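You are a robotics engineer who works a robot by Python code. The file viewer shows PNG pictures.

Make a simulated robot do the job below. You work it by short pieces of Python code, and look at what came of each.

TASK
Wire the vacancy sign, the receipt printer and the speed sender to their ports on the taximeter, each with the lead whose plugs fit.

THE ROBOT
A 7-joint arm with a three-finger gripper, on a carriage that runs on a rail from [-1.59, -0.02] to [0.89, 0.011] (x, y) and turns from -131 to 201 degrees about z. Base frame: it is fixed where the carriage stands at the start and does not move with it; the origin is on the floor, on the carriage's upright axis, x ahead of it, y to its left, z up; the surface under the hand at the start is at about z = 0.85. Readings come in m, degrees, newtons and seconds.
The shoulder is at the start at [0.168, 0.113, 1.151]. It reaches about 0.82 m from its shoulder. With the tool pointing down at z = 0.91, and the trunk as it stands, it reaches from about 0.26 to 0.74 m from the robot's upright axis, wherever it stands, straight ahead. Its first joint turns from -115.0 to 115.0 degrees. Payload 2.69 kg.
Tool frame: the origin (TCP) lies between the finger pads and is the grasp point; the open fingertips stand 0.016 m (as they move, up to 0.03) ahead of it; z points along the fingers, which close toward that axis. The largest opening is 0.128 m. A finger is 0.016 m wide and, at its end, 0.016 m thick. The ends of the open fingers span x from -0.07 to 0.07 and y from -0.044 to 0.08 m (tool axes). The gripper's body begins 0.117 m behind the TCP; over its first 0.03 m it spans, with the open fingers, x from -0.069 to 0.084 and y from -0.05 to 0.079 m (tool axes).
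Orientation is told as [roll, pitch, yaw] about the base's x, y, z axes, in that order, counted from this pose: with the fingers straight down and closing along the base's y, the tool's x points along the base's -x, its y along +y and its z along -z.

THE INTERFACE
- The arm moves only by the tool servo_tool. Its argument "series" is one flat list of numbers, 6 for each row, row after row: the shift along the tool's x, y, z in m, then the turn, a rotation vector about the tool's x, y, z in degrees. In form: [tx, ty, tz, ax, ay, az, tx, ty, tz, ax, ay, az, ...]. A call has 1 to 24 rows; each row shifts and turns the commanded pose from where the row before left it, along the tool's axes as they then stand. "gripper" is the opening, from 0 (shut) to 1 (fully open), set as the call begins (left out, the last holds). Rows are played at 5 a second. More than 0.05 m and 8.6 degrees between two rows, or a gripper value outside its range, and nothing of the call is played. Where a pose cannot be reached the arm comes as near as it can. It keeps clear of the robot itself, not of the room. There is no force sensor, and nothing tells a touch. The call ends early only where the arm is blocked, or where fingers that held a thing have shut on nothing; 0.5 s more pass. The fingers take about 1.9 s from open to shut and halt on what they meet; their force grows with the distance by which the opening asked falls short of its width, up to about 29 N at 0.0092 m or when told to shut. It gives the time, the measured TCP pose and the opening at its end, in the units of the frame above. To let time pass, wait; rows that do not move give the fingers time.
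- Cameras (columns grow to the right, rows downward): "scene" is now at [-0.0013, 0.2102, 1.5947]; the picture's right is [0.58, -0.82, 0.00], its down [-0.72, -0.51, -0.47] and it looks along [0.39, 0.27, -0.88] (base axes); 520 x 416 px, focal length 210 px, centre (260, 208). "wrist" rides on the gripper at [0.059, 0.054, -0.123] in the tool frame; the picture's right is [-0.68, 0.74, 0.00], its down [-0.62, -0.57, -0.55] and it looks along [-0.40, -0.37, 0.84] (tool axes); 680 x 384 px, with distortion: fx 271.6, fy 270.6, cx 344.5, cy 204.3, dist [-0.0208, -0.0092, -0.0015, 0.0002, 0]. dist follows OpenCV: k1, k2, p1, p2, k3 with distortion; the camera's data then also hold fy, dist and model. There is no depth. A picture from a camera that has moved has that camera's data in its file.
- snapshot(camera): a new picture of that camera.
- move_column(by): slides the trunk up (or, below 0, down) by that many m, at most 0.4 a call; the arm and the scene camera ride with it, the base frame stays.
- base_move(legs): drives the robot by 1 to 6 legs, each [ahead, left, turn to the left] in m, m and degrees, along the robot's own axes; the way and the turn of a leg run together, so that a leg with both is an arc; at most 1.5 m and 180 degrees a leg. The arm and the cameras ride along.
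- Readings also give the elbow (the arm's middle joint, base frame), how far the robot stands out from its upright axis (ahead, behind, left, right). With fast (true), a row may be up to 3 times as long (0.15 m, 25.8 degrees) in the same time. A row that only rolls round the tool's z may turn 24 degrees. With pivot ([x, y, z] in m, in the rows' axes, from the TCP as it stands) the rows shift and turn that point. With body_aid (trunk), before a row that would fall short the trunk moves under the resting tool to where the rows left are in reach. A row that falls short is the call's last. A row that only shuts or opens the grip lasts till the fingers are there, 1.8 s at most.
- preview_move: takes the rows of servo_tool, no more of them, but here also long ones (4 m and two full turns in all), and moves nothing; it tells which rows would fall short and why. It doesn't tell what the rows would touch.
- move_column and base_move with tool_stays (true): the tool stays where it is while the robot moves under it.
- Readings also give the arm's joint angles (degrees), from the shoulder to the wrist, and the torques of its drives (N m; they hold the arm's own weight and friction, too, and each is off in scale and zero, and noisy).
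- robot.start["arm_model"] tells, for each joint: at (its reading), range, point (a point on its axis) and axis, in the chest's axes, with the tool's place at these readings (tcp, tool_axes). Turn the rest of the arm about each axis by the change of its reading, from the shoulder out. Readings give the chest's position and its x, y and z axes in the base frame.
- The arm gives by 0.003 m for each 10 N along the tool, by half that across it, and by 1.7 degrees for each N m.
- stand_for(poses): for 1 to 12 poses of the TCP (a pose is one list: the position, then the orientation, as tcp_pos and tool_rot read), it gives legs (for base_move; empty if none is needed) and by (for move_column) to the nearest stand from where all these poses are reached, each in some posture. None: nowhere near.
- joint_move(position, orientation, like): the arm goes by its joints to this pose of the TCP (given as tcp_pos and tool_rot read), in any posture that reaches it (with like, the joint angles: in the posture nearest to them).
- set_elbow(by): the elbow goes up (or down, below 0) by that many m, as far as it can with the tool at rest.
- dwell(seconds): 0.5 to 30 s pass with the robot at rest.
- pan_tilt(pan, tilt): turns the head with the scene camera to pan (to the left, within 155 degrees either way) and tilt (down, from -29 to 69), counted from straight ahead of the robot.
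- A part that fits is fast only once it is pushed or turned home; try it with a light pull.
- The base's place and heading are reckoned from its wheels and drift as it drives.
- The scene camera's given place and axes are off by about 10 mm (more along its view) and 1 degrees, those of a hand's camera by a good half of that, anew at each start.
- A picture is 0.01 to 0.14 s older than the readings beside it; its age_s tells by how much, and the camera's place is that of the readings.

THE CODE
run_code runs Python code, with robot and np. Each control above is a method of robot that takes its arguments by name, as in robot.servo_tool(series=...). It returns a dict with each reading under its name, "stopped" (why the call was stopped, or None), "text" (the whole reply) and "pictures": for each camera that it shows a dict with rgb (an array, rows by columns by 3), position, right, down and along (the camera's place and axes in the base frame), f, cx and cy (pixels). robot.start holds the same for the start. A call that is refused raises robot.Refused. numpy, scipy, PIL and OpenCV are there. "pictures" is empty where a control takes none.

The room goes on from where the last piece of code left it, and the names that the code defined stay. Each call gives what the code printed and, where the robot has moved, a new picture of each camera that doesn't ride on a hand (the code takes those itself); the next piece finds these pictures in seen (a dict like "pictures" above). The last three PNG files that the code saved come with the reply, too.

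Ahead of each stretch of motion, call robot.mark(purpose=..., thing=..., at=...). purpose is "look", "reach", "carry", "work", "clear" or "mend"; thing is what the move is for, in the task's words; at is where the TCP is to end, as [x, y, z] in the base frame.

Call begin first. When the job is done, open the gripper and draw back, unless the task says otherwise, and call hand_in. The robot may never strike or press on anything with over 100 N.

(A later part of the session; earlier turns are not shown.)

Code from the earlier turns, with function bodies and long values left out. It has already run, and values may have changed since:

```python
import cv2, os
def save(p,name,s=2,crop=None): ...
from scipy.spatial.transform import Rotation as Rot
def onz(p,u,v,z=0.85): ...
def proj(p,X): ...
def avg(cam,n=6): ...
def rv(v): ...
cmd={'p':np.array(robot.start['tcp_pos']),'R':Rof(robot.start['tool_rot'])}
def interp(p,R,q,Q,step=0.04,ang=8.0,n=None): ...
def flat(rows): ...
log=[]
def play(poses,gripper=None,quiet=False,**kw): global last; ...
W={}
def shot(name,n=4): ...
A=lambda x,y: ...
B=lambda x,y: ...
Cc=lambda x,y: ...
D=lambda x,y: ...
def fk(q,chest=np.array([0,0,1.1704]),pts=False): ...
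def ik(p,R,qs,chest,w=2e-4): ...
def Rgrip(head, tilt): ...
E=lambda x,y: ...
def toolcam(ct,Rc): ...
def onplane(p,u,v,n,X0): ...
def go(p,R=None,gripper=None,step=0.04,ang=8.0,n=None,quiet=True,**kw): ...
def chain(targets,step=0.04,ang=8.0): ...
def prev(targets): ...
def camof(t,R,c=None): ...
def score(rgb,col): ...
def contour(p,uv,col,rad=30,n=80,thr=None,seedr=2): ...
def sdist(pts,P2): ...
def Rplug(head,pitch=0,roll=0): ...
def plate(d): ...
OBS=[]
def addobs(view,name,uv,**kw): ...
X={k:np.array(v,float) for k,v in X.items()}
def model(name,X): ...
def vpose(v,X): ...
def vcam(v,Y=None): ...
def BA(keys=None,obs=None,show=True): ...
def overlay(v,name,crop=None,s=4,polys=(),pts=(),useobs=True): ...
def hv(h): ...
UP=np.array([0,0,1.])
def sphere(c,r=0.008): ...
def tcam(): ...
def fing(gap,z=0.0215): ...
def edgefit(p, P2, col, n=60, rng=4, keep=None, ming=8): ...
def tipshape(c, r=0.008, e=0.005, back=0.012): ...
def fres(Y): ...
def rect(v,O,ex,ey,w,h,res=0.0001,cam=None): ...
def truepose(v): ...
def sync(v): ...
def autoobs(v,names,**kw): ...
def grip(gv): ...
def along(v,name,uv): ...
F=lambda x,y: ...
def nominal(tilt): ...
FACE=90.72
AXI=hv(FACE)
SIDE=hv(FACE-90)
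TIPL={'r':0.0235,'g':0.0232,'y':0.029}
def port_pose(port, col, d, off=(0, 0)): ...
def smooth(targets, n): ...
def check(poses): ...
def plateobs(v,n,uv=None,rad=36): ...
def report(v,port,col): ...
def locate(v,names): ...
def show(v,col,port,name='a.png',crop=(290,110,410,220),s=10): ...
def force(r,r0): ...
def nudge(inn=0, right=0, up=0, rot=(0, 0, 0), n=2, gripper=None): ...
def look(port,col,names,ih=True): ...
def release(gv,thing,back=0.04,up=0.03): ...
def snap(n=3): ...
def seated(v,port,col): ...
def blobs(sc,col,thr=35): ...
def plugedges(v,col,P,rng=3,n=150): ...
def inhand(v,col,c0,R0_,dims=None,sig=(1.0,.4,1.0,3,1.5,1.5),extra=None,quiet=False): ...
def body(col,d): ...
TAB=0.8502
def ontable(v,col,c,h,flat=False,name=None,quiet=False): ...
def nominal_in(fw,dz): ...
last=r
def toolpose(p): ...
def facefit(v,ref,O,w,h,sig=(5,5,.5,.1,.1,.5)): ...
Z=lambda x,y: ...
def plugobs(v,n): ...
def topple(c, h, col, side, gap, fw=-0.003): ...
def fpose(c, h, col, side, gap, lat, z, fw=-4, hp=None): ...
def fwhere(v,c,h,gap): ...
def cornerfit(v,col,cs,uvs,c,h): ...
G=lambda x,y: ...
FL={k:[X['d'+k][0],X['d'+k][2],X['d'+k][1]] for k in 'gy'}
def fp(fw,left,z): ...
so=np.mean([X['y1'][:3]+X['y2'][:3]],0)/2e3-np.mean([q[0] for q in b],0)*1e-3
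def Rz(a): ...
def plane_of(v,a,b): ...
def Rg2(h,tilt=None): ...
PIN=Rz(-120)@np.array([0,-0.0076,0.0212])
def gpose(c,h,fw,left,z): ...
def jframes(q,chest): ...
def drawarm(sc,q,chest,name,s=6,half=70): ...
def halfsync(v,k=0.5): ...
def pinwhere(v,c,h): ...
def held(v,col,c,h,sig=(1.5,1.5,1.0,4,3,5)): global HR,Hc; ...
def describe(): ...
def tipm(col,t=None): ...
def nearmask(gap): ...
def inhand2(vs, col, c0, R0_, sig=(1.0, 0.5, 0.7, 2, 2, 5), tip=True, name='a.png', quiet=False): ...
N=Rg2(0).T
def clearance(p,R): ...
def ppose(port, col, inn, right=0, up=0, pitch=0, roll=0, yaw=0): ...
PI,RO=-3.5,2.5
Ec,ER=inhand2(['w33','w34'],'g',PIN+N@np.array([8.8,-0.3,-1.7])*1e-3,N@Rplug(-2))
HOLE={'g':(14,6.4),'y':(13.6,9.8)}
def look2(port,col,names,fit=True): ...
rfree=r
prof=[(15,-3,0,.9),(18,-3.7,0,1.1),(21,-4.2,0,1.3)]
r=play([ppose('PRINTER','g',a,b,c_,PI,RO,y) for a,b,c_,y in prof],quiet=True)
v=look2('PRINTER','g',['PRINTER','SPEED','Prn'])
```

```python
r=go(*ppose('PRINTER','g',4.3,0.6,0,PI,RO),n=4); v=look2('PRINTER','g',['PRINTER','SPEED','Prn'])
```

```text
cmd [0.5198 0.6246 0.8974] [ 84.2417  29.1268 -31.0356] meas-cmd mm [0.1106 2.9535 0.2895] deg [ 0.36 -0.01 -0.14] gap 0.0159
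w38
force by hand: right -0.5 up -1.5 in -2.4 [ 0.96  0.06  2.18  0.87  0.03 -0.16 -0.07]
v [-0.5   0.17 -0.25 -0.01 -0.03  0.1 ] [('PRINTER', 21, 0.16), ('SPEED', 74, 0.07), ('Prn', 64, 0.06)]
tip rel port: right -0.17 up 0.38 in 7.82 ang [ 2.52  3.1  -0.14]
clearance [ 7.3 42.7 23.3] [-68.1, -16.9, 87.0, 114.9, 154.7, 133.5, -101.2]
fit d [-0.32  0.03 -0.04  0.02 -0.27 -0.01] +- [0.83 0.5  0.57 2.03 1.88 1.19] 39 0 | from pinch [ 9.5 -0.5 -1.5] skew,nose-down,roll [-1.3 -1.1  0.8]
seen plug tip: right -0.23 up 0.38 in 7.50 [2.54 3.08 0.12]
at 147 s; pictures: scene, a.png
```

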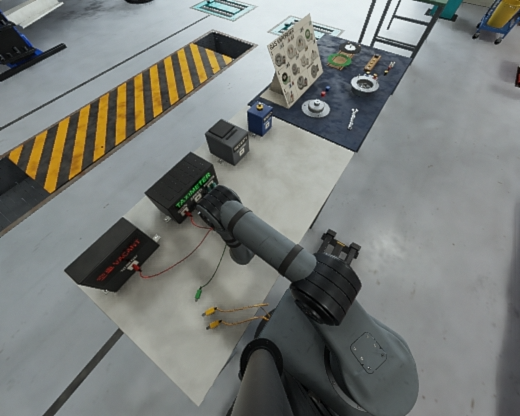

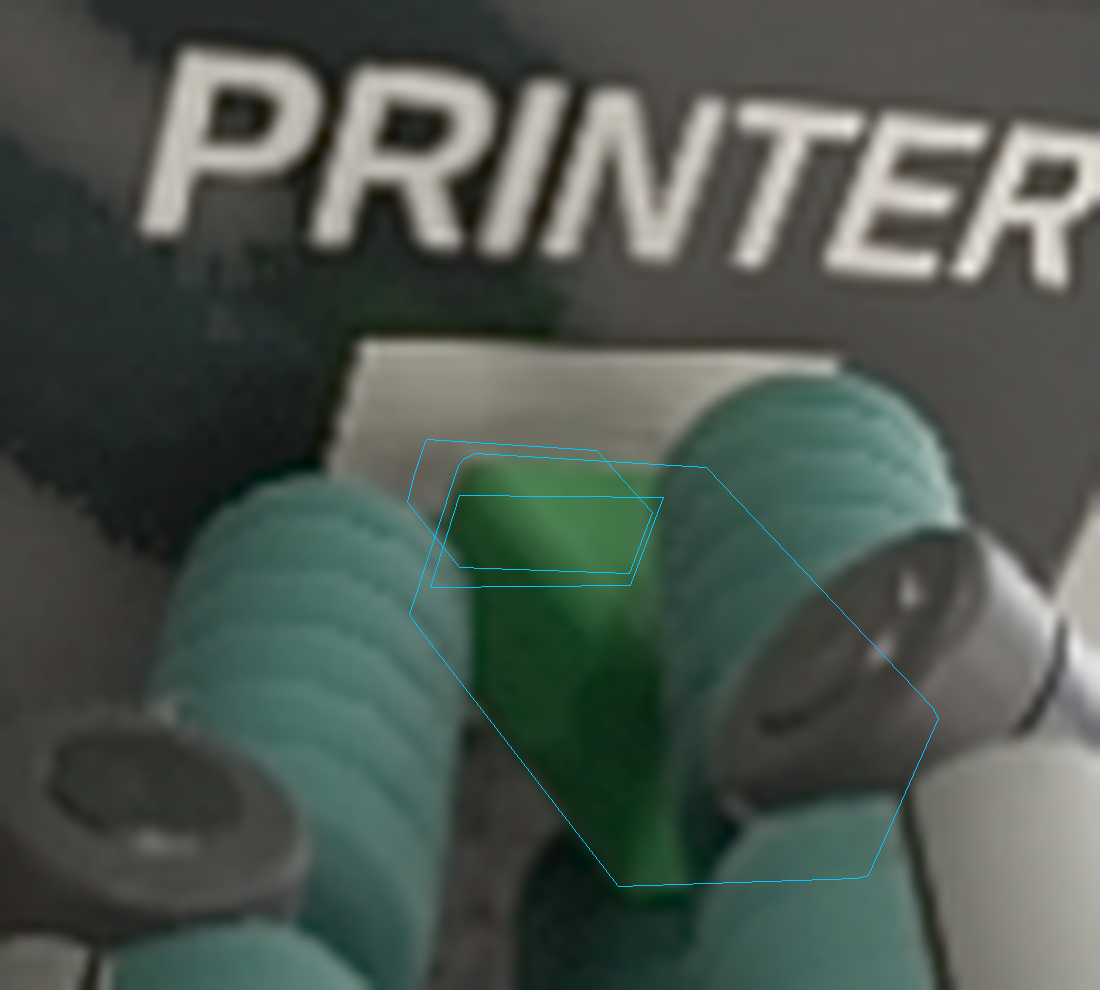

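```python
def release2(port,col,inn,thing):
    ps=[ppose(port,col,inn+a,b,c_,p_,RO,y) for a,b,c_,p_,y in[(0,0.6,0,PI,0),(0,0.6,0,PI,0),(-4,-3,0,PI-1,0),(-14,-12,1,PI-4,1),(-24,-19,6,PI-7,3),(-30,-22,24,PI-9,6),(-34,-24,40,PI-10,9)]]
    if check(ps):
        robot.mark(purpose='clear',thing=thing,at=list(ps[-1][0])); return play(ps,gripper=0.19)
r=release2('PRINTER','g',4.3,'green lead, first plug'); v=snap(); save(W[v],'b.png',2)
sc=avg('scene',3); save(sc,'c.png',7,(107,134,317,314))
```

```text
every row is in reach
time_s: 149.7
tcp_pos: [0.5045, 0.5917, 0.9457]
tool_rot: [75.1, 23.7, -26.4]
finger_gap: 0.0244
joint angles: [-59.8, -23.2, 70.7, 138.7, 144.2, 133.0, -107.9]
joint torques: [0.02, 0.24, -13.58, -0.24, 0.22, 1.18, -0.01]
elbow: [0.4219, 0.4174, 1.2353]
joints allow a turn about the tool's z of: [290.0, -70.0]
trunk travel left (down, up): [-0.788, 0.202]
robot x, y, heading: [0.2449, 0.0033, -0.3]
stands out: [0.855, 2.048, 0.626, 0.219]
chest position: [0.2467, 0.0036, 1.1696]
chest axes: [[1.0, -0.0033, 0.0], [0.0033, 1.0, -0.0001], [0.0, 0.0001, 1.0]]
head pan, tilt: [35.2, 61.7]
cmd [0.5027 0.5893 0.9452] [ 74.9729  23.5479 -26.1598] meas-cmd mm [1.8038 2.3503 0.5306] deg [ 0.17  0.08 -0.29] gap 0.0244
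w39
at 150 s; pictures: scene, b.png, c.png
```

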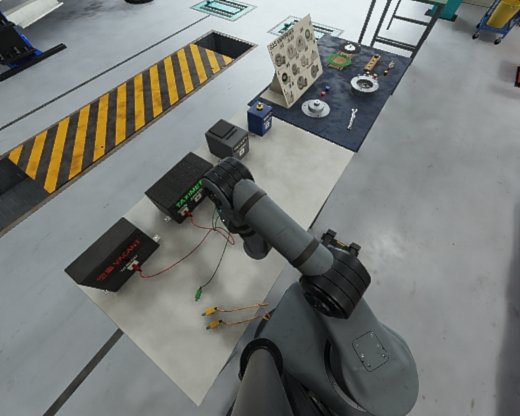

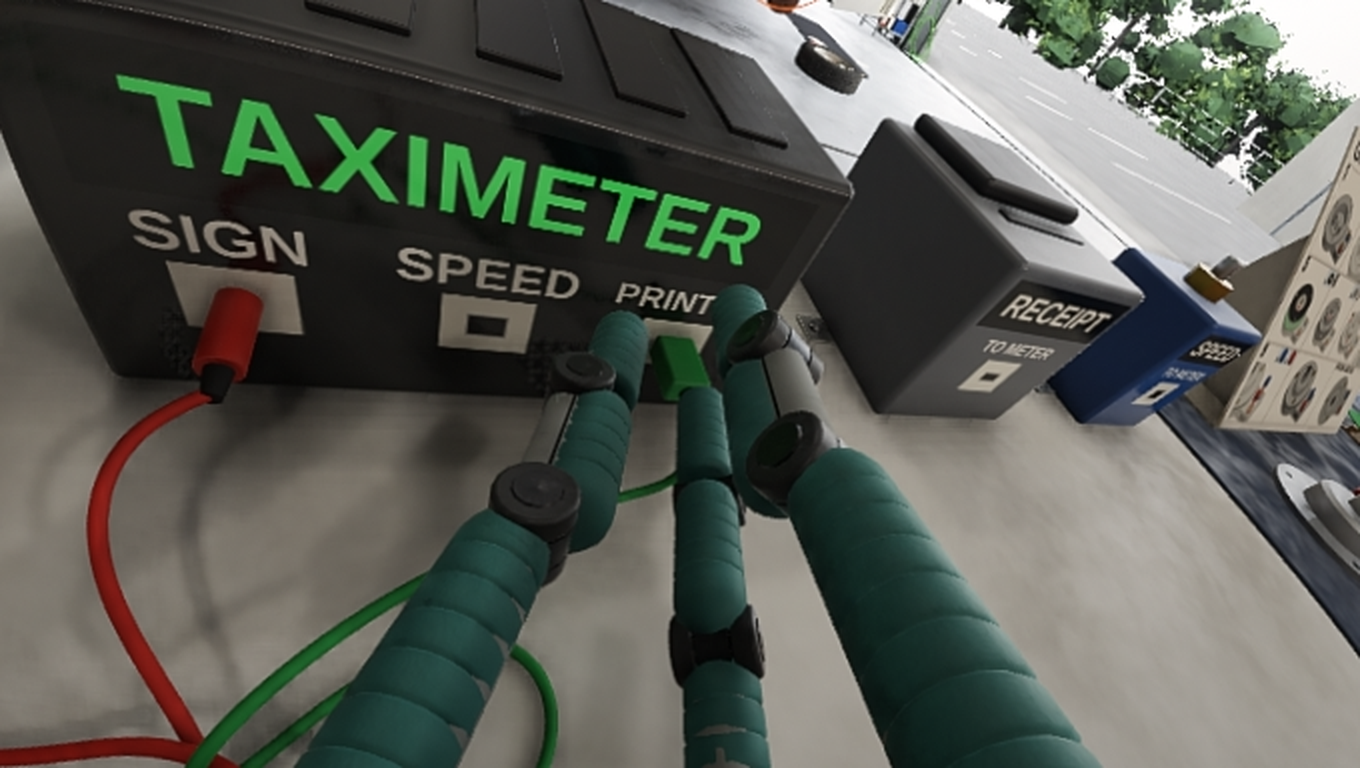

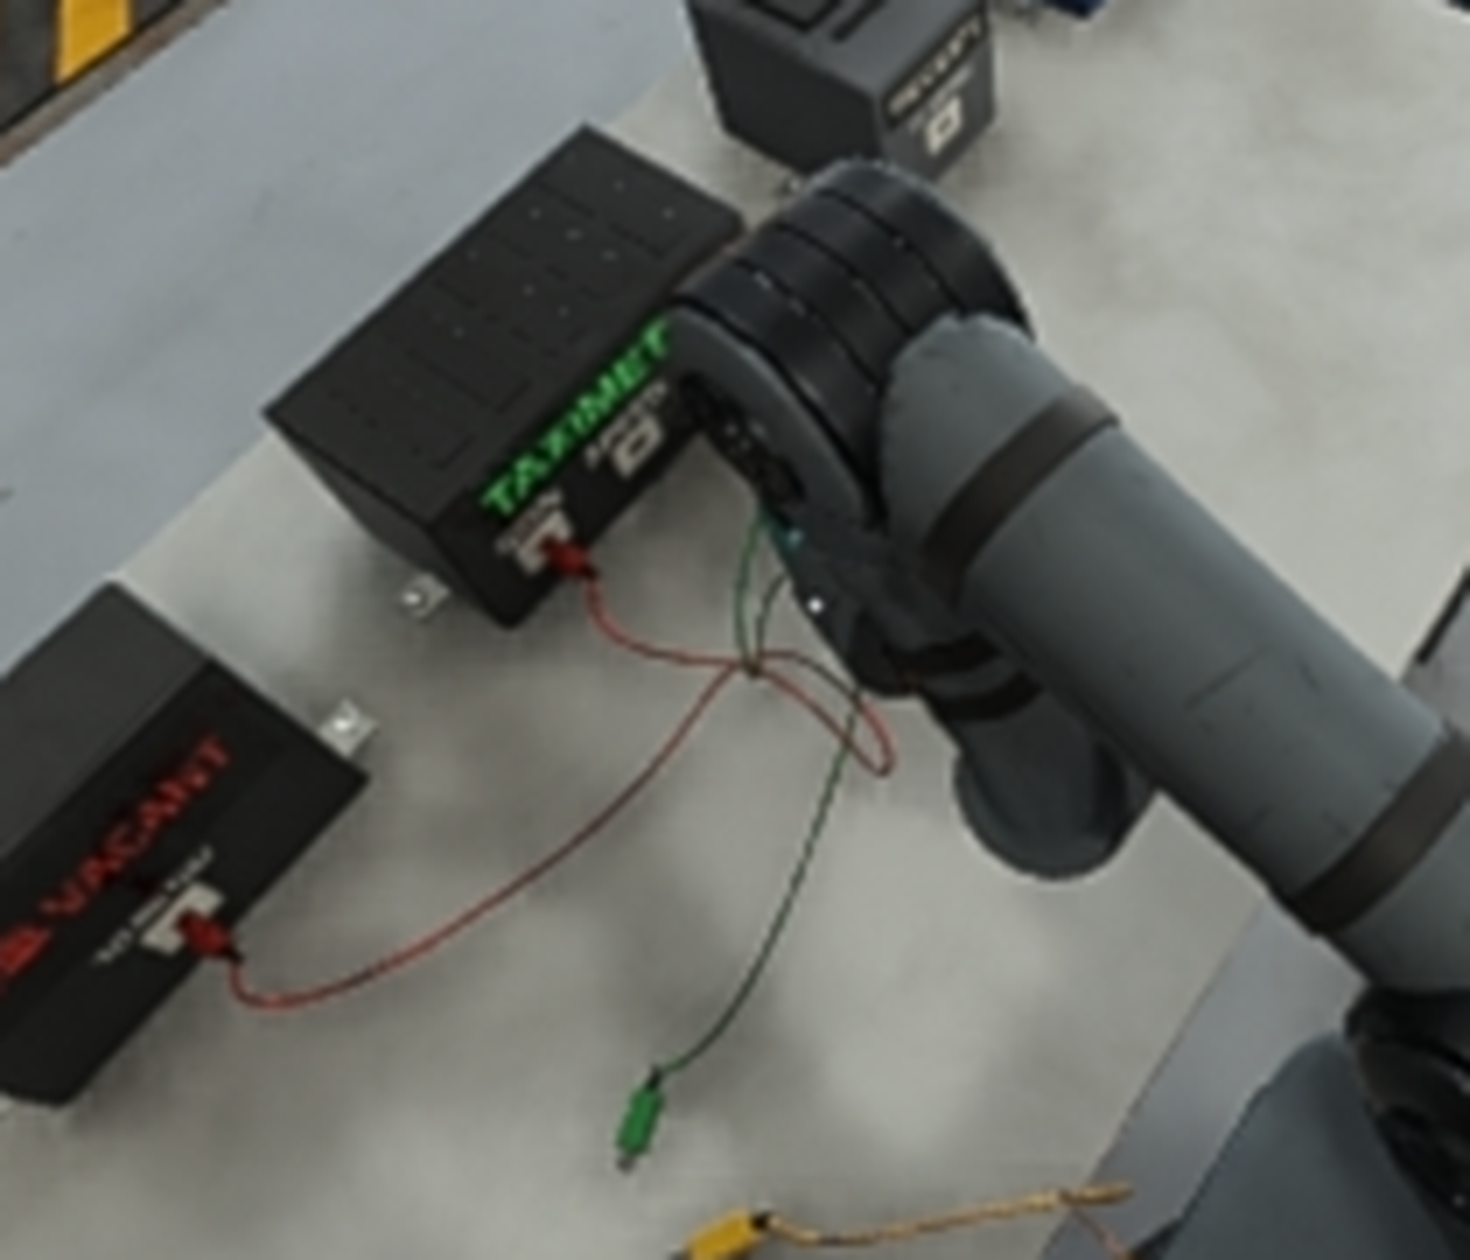

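```python
locate(v,['SIGN','SPEED','Prn','Snd'])
def seated(v,port,col):
    t,R=truepose(v); c=X[port][:3]*1e-3-AXI*(X['d'+col][0]/2e3+0.001)
    c_,R_,pts,poly=inhand(v,col,R.T@(c-t),R.T@Rplug(FACE),dims=FL.get(col),sig=(3,.2,.2,2,2,2)); d=(t+R@c_-X[port][:3]*1e-3)*1000
    print(port,'gap between body and plate %.1f mm, right %.1f up %.1f'%(-d@AXI-X['d'+col][0]/2,d@SIDE,d[2])); return pts,poly
pts,poly=seated(v,'PRINTER','g'); _=seated(v,'SIGN','r')
overlay(v,'a.png',(300,140,380,215),10,polys=[poly],pts=[pts])
print(blobs(sc,'g',25),so)
cg1,hg1=ontable('w31','g',[0.195,0.431],198,name='b.png')
```

```text
numpy/_core/fromnumeric.py:3860: RuntimeWarning: Mean of empty slice.
  return _methods._mean(a, axis=axis, dtype=dtype,
numpy/_core/_methods.py:144: RuntimeWarning: invalid value encountered in scalar divide
  ret = ret.dtype.type(ret / rcount)
v [ 0.72 -0.3   0.24 -0.01 -0.01  0.09] [('SIGN', 59, 0.1), ('SPEED', 70, 0.12), ('Prn', 62, 0.09), ('Snd', 0, nan)]
fit d [ 0.23 -0.34  0.25  0.08 -0.08  1.5 ] +- [0.28 0.14 0.17 1.6  1.15 1.06] 101 res 0.22
PRINTER gap between body and plate 0.8 mm, right 0.3 up 0.2
fit d [-0.15 -0.32 -0.04 -0.39 -3.91 -0.15] +- [0.26 0.08 0.19 1.93 1.16 0.51] 130 res 0.21
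SIGN gap between body and plate 1.1 mm, right 0.3 up -0.0
[(array([194.1, 423. , 858. ]), 26, 32)] [0.0032 0.0073 0.    ]
fit d [-3.98 -0.06 -0.    0.01 -0.19  3.54] +- [0.45 0.49 0.29 0.95 0.82 1.24] 61 res 0.11
fit d [-0.03 -0.03  0.02 -0.01 -0.17  0.11] +- [0.47 0.45 0.29 0.94 0.83 1.21] 61 res 0.11
plug at [198.8 432.3 859. ] heading 201.7
at 150 s; pictures: a.png, b.png
```

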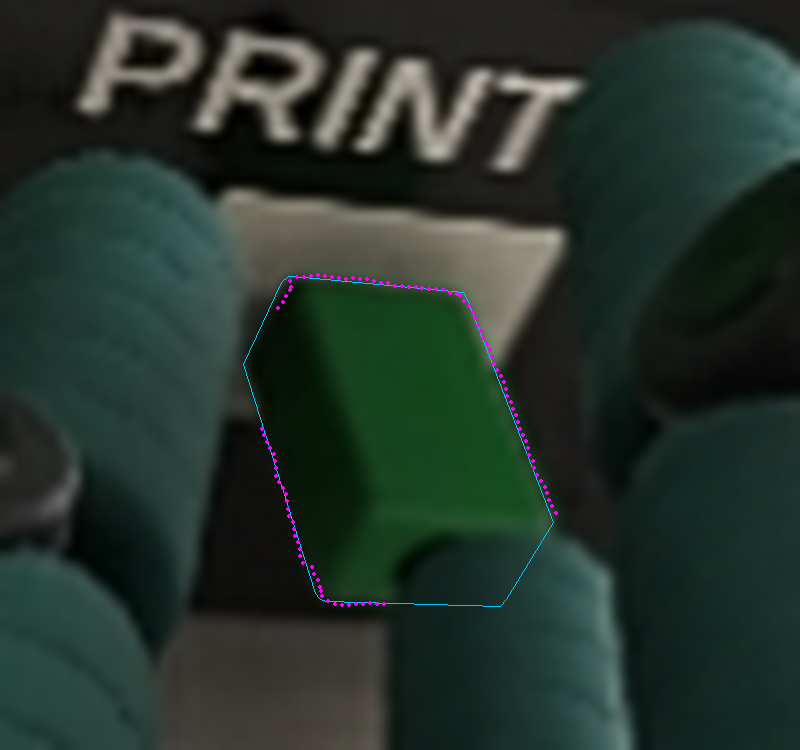

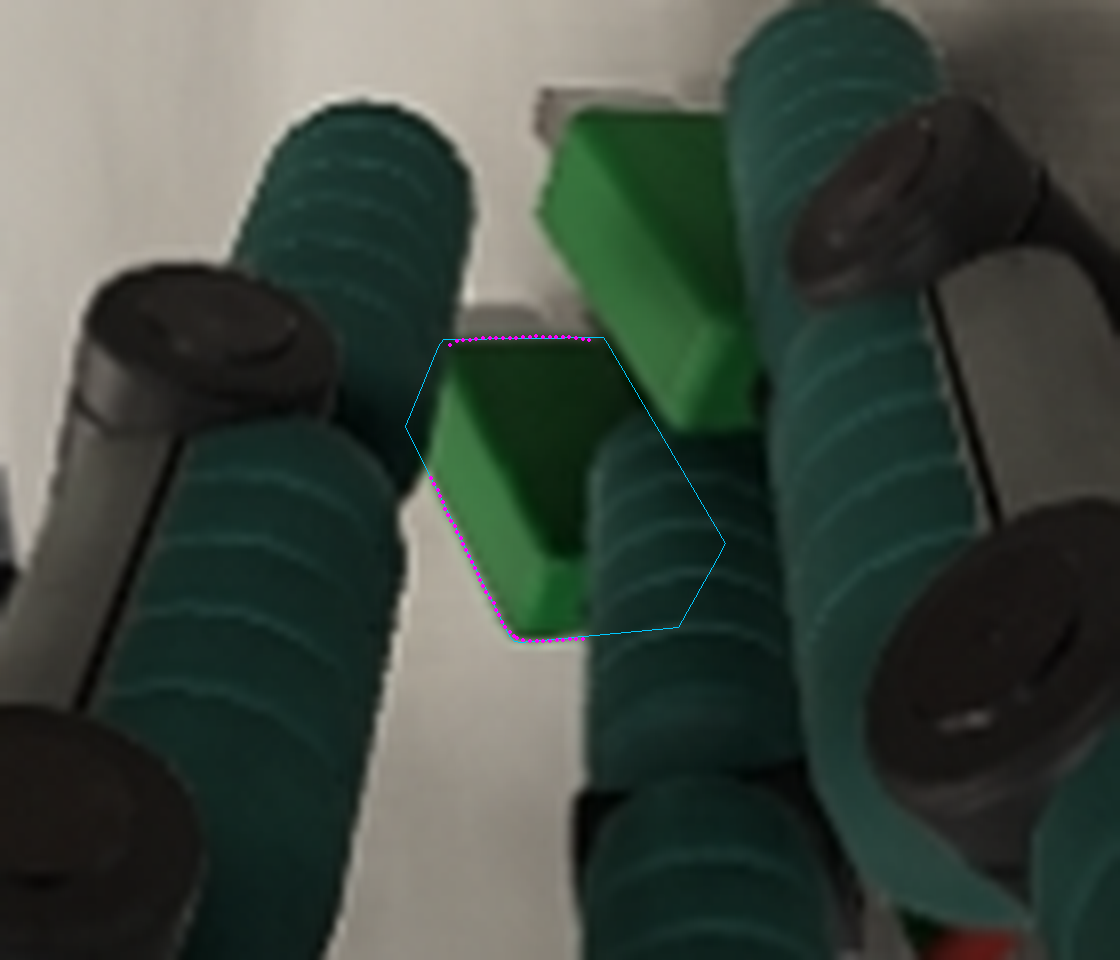

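```python
OBS[:]=[o for o in OBS if len(o[2])>5]
halfsync(v); cg1=np.array([0.198,0.4313,0.859]); hg1=202
poses=smooth([([0.39,0.51,0.985],Rg2(122,74)@Rz(-52)),([0.27,0.455,0.965],Rg2(185,63)@Rz(-12)),gpose(cg1,hg1,-16,0,48),gpose(cg1,hg1,-12,0,22)],20)+[gpose(cg1,hg1,-11,0,17)]; print(len(poses))
robot.mark(purpose='reach',thing='green lead, second plug',at=list(gpose(cg1,hg1,-9,0,10.5)[0]))
if check(poses):
    r=play(poses); v=snap(); save(W[v],'b.png',2)
    cg1,hg1=ontable(v,'g',cg1,hg1); pinwhere(v,cg1,hg1)
    sc=avg('scene',3); save(sc,'c.png',7,(107,134,317,314))
```

```text
23
every row is in reach
time_s: 154.8
tcp_pos: [0.223, 0.4433, 0.8848]
tool_rot: [-43.0, 49.9, -23.0]
finger_gap: 0.0244
joint angles: [-54.2, -30.3, 76.2, 75.1, 19.6, 95.4, 25.1]
joint torques: [0.29, -0.47, -16.41, -2.52, 0.75, 1.44, -0.06]
elbow: [0.4262, 0.4159, 1.2054]
joints allow a turn about the tool's z of: [150.0, -210.0]
trunk travel left (down, up): [-0.788, 0.202]
robot x, y, heading: [0.2449, 0.0033, -0.3]
stands out: [0.855, 2.048, 0.61, 0.218]
chest position: [0.2467, 0.0037, 1.1694]
chest axes: [[1.0, -0.0033, 0.0], [0.0033, 1.0, -0.0001], [0.0, 0.0001, 1.0]]
head pan, tilt: [35.2, 61.7]
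cmd [0.2216 0.4425 0.8839] [-43.2396  49.8763 -22.8838] meas-cmd mm [1.4239 0.7666 0.9368] deg [ 0.15 -0.04 -0.3 ] gap 0.0244
w40
fit d [-1.1  -0.23 -0.   -0.21 -0.18 -0.17] +- [0.44 0.31 0.29 0.95 0.8  0.94] 70 res 0.1
fit d [-0.02 -0.01  0.   -0.21 -0.17  0.  ] +- [0.44 0.31 0.29 0.95 0.8  0.93] 70 res 0.11
plug at [198.9 431.9 859. ] heading 201.8
pinch fw -12.4 left -0.2 z 18.3, hand heading 207.6
at 155 s; pictures: scene, b.png, a.png, c.png
```

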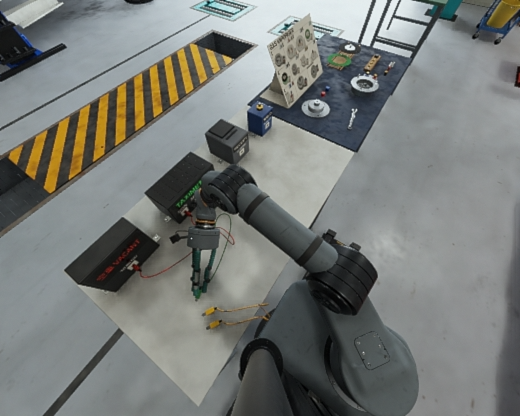

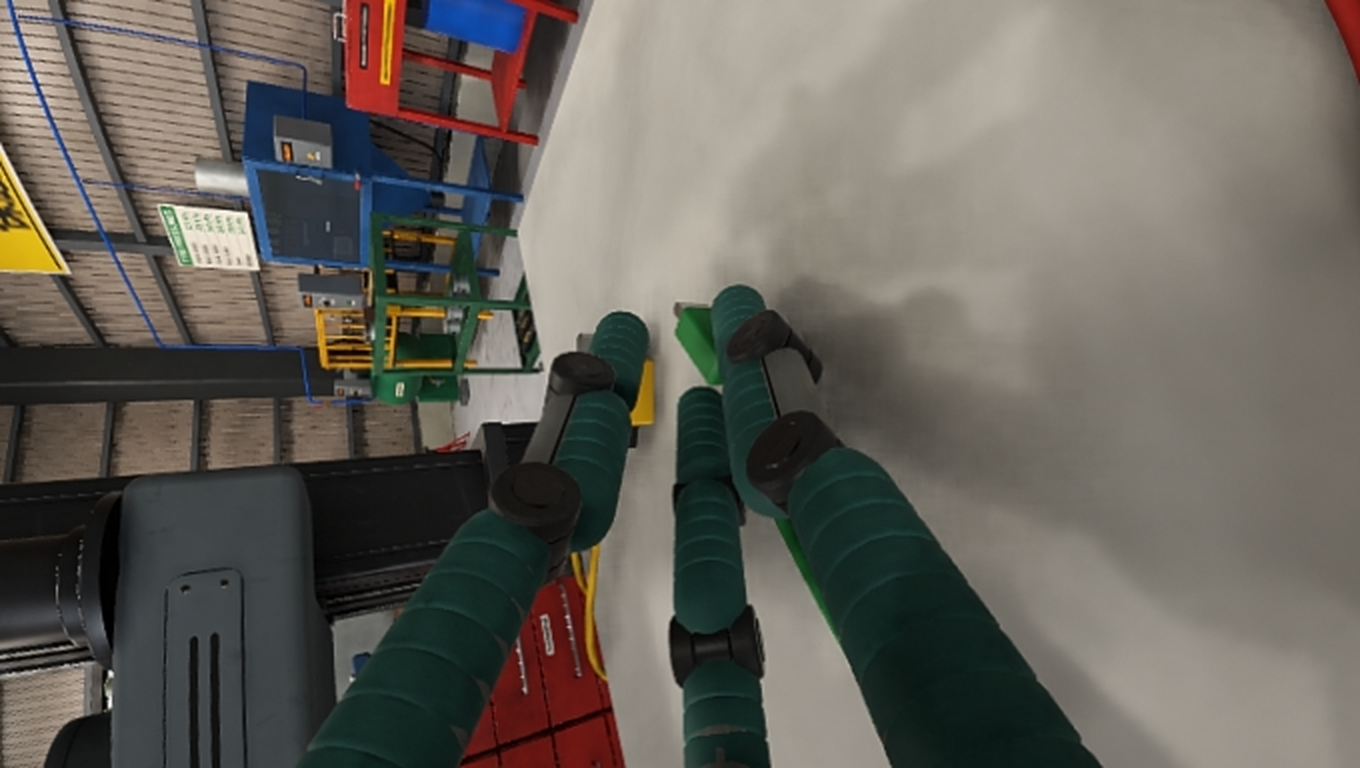

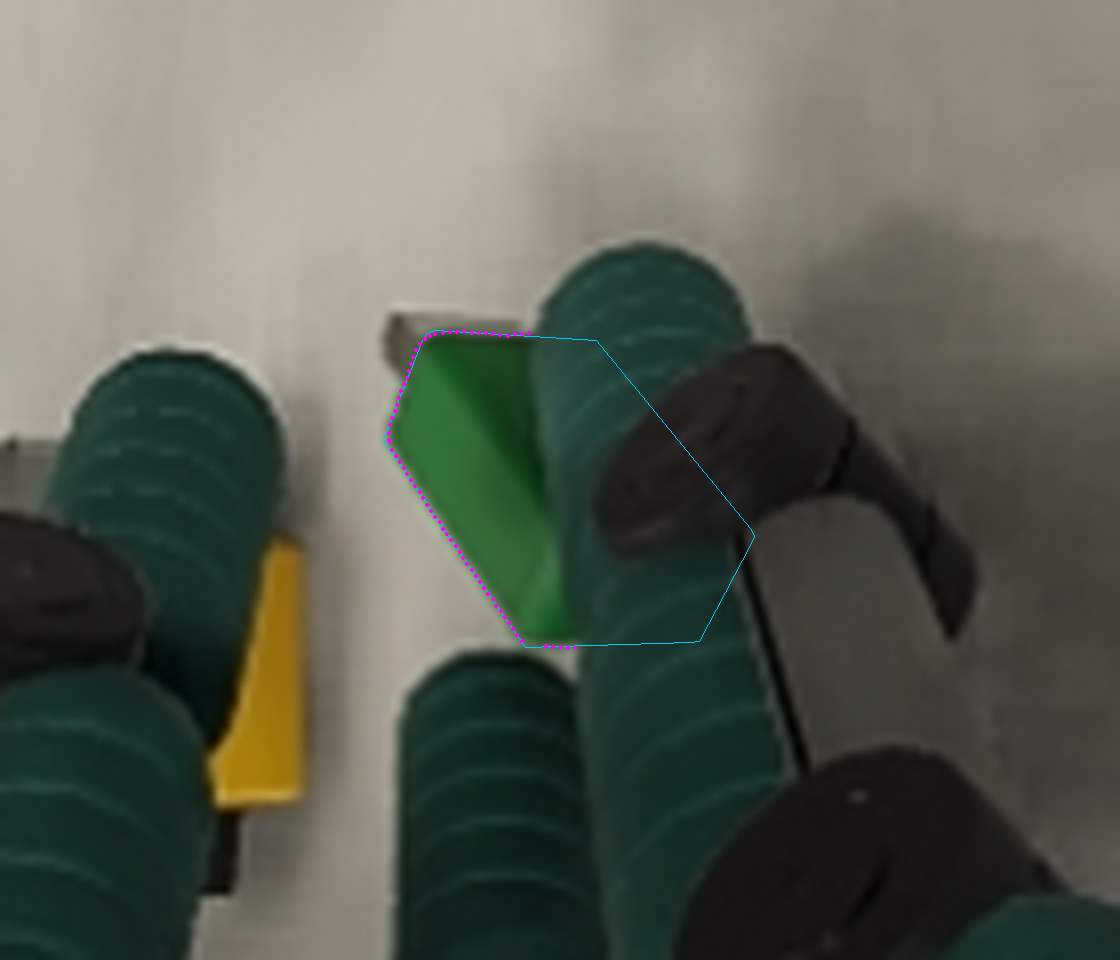

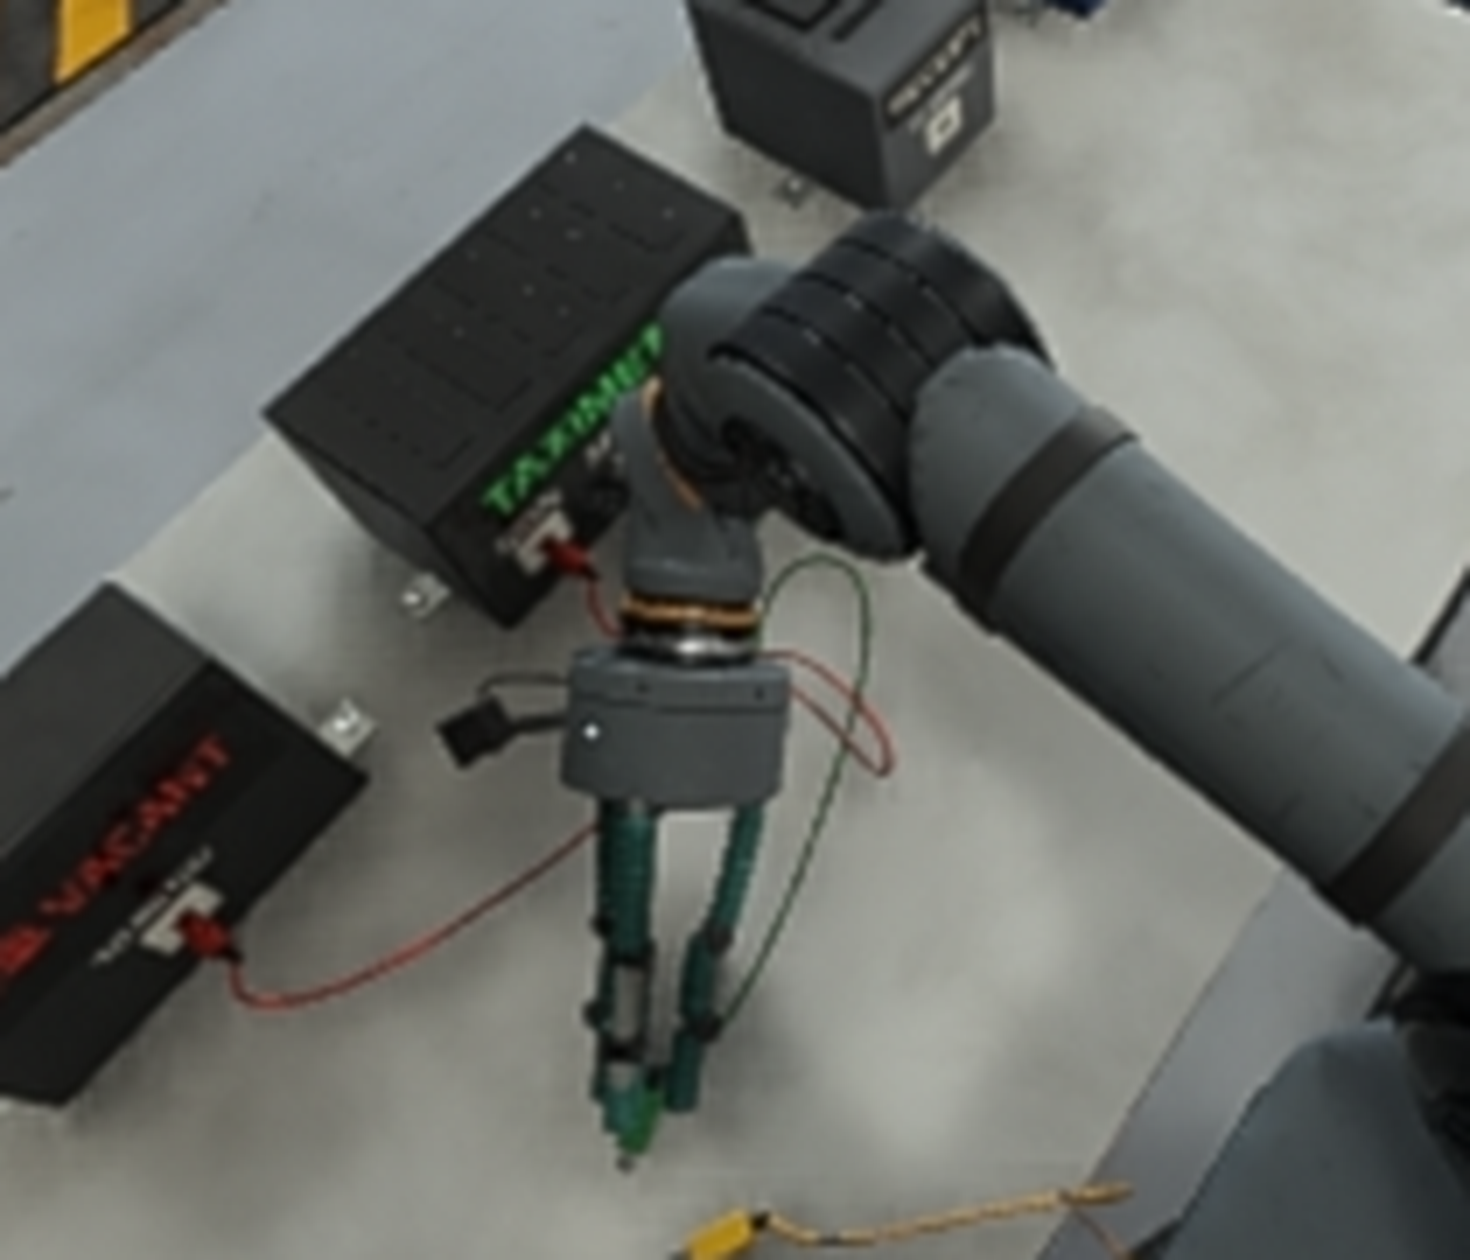

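```python
def grasp(v,c,h,narrow,fw=-8.7,z=10.3):
    sync(v)
    play([gpose(c,h,fw,0,13.5)],quiet=True)
    go(*gpose(c,h,fw,0,z),gripper=narrow/0.128,n=2); return grip(0)
sync(v)
r=play([gpose(cg1,hg1,-9.3,0,14)],quiet=True); r=go(*gpose(cg1,hg1,-8.7,0,10.3),gripper=0.0185/0.128,n=2); r=grip(0); vg=snap(); pinwhere(vg,cg1,hg1)
poses=smooth([(cmd['p']+0.022*UP+0.008*hv(195),cmd['R']),([0.065,0.465,0.91],Rg2(198))],9)
robot.mark(purpose='carry',thing='green lead, second plug: draw its cable from under the red lead',at=list(poses[-1][0]))
if r['finger_gap']>0.013 and check(poses):
    r=play(poses); v=snap()
    sc=avg('scene',3); save(sc,'c.png',7,(87,154,297,334))
    t,R=truepose(vg); c0=N.T@(R.T@(cg1-t)-PIN); c0[1]=-0.0003
    Ec,ER=inhand2([vg,v],'g',PIN+N@c0,N@Rplug(-2))
```

```text
cmd [0.221  0.4425 0.8809] [-43.2396  49.8763 -23.051 ] meas-cmd mm [-0.9788 -1.9729  0.4368] deg [0.19 0.05 0.57] gap 0.0244
cmd [0.2204 0.4422 0.8772] [-43.2396  49.8763 -23.051 ] meas-cmd mm [ 0.6781 -0.6498  0.6368] deg [0.03 0.01 0.62] gap 0.0185
cmd [0.2204 0.4422 0.8772] [-43.2396  49.8763 -23.051 ] meas-cmd mm [-0.0219 -2.3498 -0.3632] deg [-0.03  0.04  0.5 ] gap 0.016
w41
pinch fw -8.4 left 0.6 z 10.6, hand heading 208.2
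every row is in reach
time_s: 159.8
tcp_pos: [0.0636, 0.4624, 0.9102]
tool_rot: [-42.9, 49.7, -32.5]
finger_gap: 0.016
joint angles: [-62.3, -39.6, 68.9, 87.5, 49.8, 79.0, 33.2]
joint torques: [-0.49, 0.05, -16.49, -3.42, 0.67, 1.55, -0.05]
elbow: [0.3247, 0.415, 1.2404]
joints allow a turn about the tool's z of: [140.0, -230.0]
trunk travel left (down, up): [-0.788, 0.202]
robot x, y, heading: [0.2449, 0.0033, -0.3]
stands out: [0.855, 2.048, 0.592, 0.219]
chest position: [0.2464, 0.0036, 1.17]
chest axes: [[1.0, -0.0032, -0.0001], [0.0032, 1.0, 0.0], [0.0001, 0.0, 1.0]]
head pan, tilt: [35.2, 61.7]
cmd [0.065 0.465 0.91 ] [-43.2396  49.8763 -32.8838] meas-cmd mm [-1.4 -2.6  0.2] deg [ 0.09 -0.27  0.12] gap 0.016
w42
fit d [ 0.8  -0.13  0.33 -0.16 -1.65 -0.77] +- [0.59 0.34 0.36 1.51 0.97 1.  ] 96 32 | from pinch [ 9.  -0.5 -1.5] skew,nose-down,roll [-2.8 -1.6 -0.1]
at 160 s; pictures: scene, c.png, a.png
```

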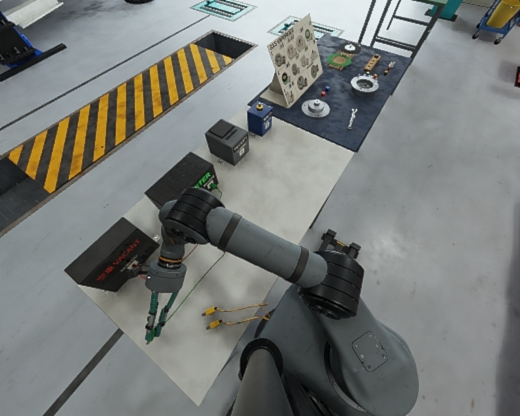

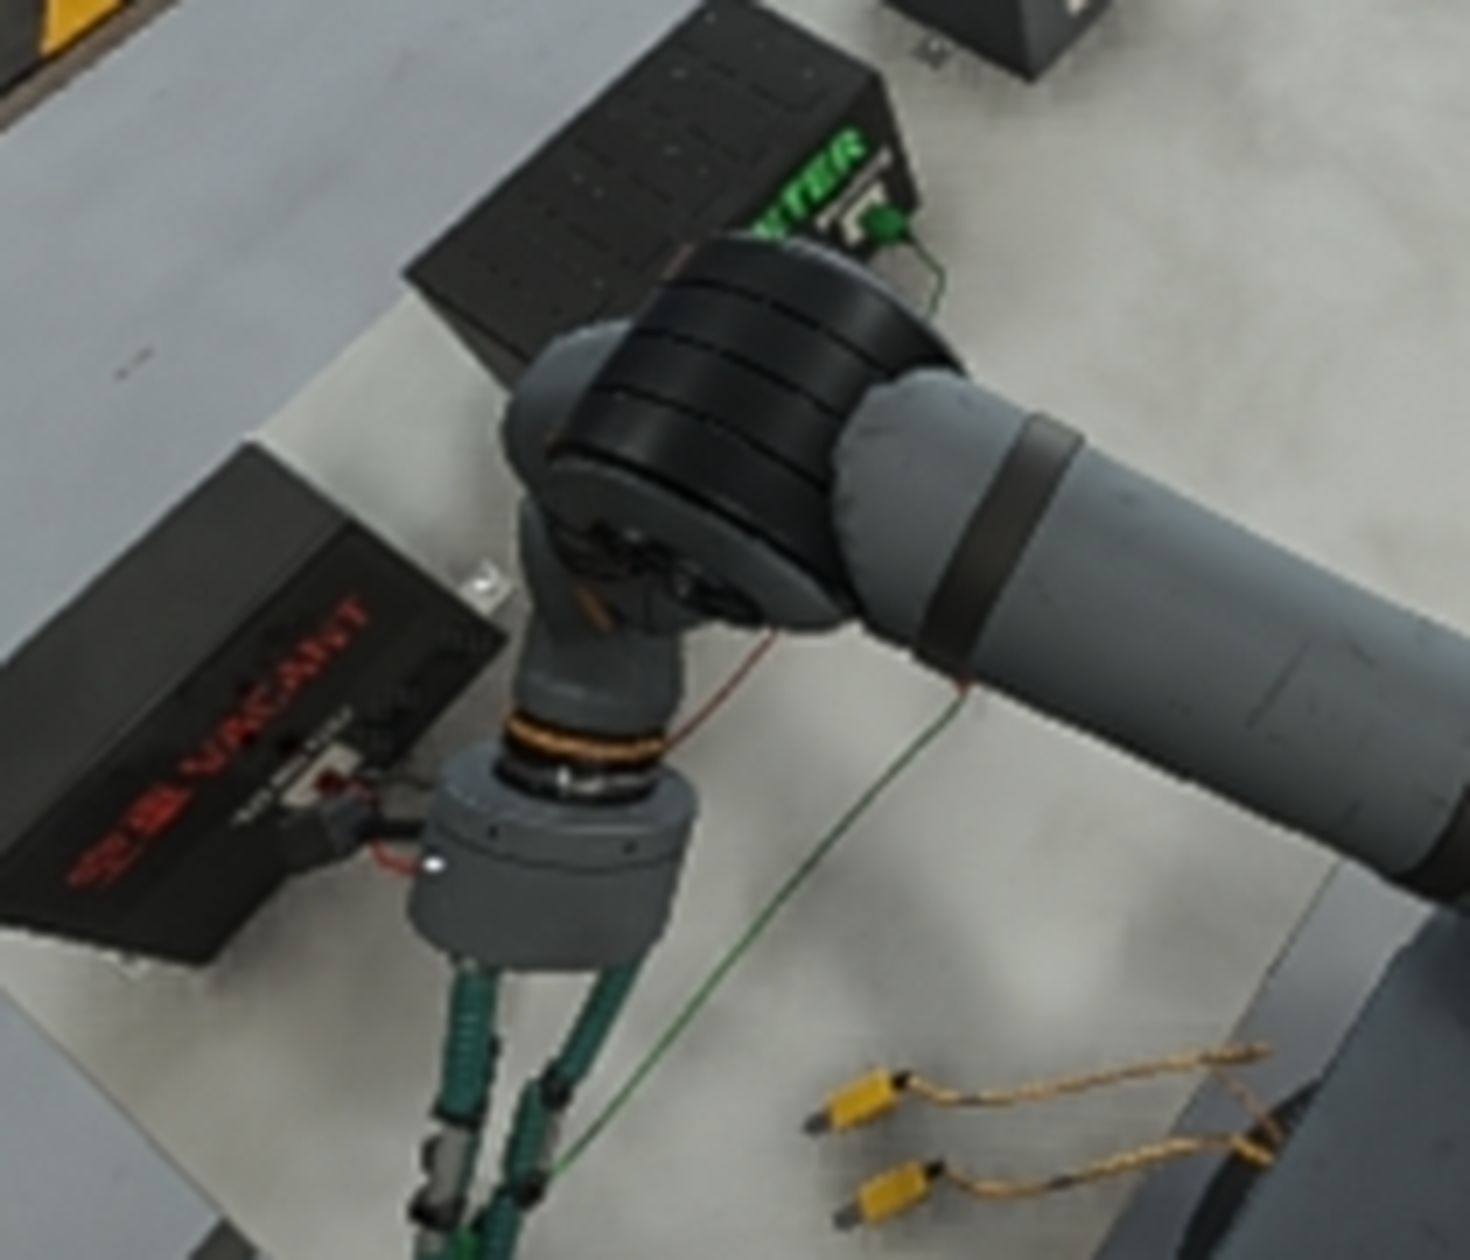

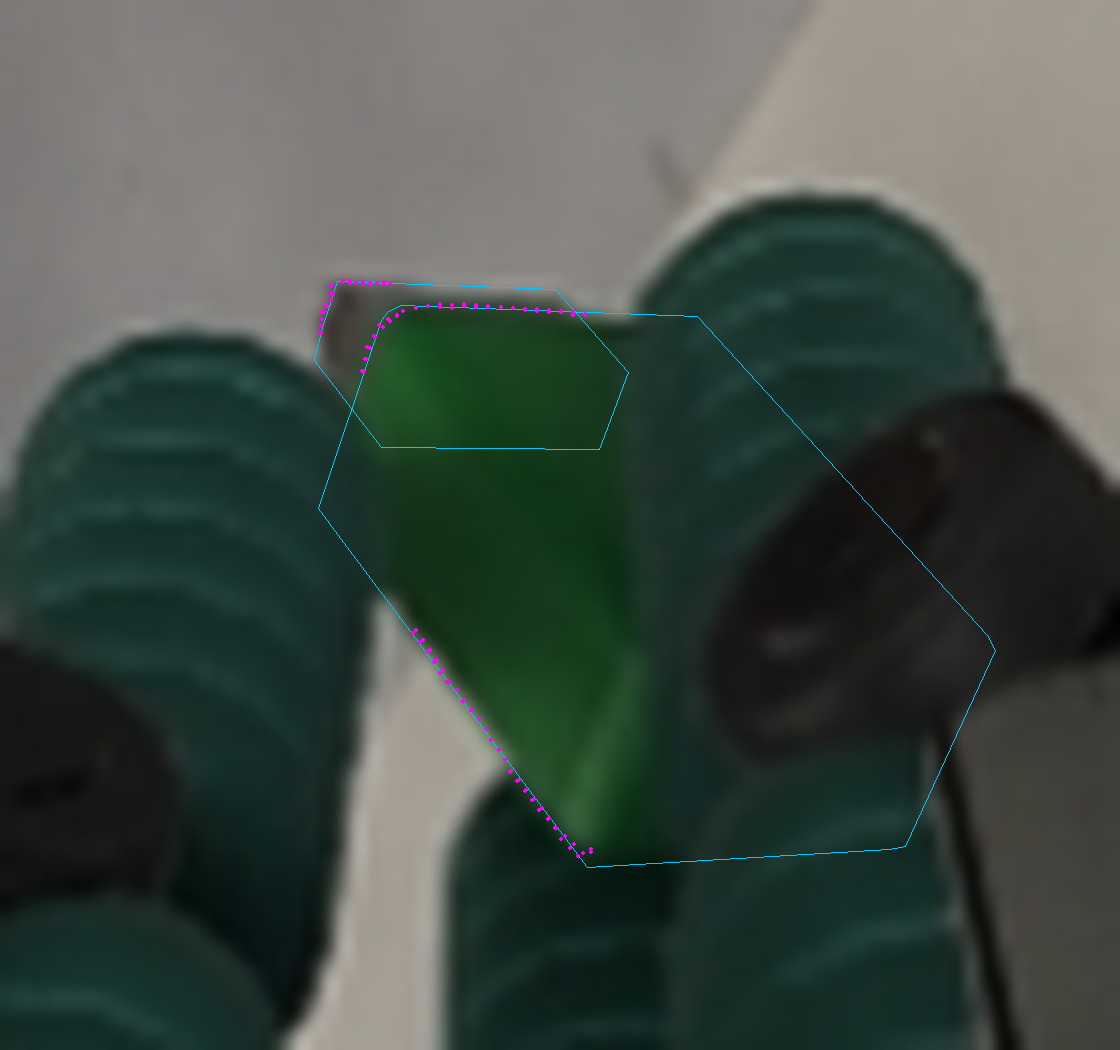

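```python
gp=[(882,271),(860,277),(835,293),(805,330),(780,375),(755,430),(735,490),(725,545),(730,575),(748,589),(775,588),(800,572),(817,540),(826,490),(836,430),(852,378),(878,335),(910,305),(940,293)]
P=np.array([onz(vcam('w1'),a/2.3,b/2.3,TAB+0.003) for a,b in gp]); print('green length',np.linalg.norm(np.diff(P,axis=0),axis=1).sum())
scc=dict(sc); scc['position']=sc['position']+so
for a in[(965,690),(800,880),(560,1170),(940,275),(770,635)]: print([(onz(scc,87+a[0]/7,154+a[1]/7,TAB+z)*1e3).round() for z in(0.004,0.04)])
save(sc,'c.png',16,(195,215,265,285)); save(W[v],'b.png',2); force(last,log[-2][1])
```

```text
green length 0.6138372445517407
[array([354., 448., 854.]), array([349., 437., 890.])]
[array([236., 454., 854.]), array([236., 443., 890.])]
[array([ 83., 457., 854.]), array([ 91., 445., 890.])]
[array([539., 621., 854.]), array([525., 602., 890.])]
[array([318., 551., 854.]), array([314., 535., 890.])]
force by hand: right -0.4 up -0.3 in 0.4 [ 0.07 -0.33 -0.42 -0.55  0.07 -0.05 -0.05]
at 160 s; pictures: c.png, b.png
```

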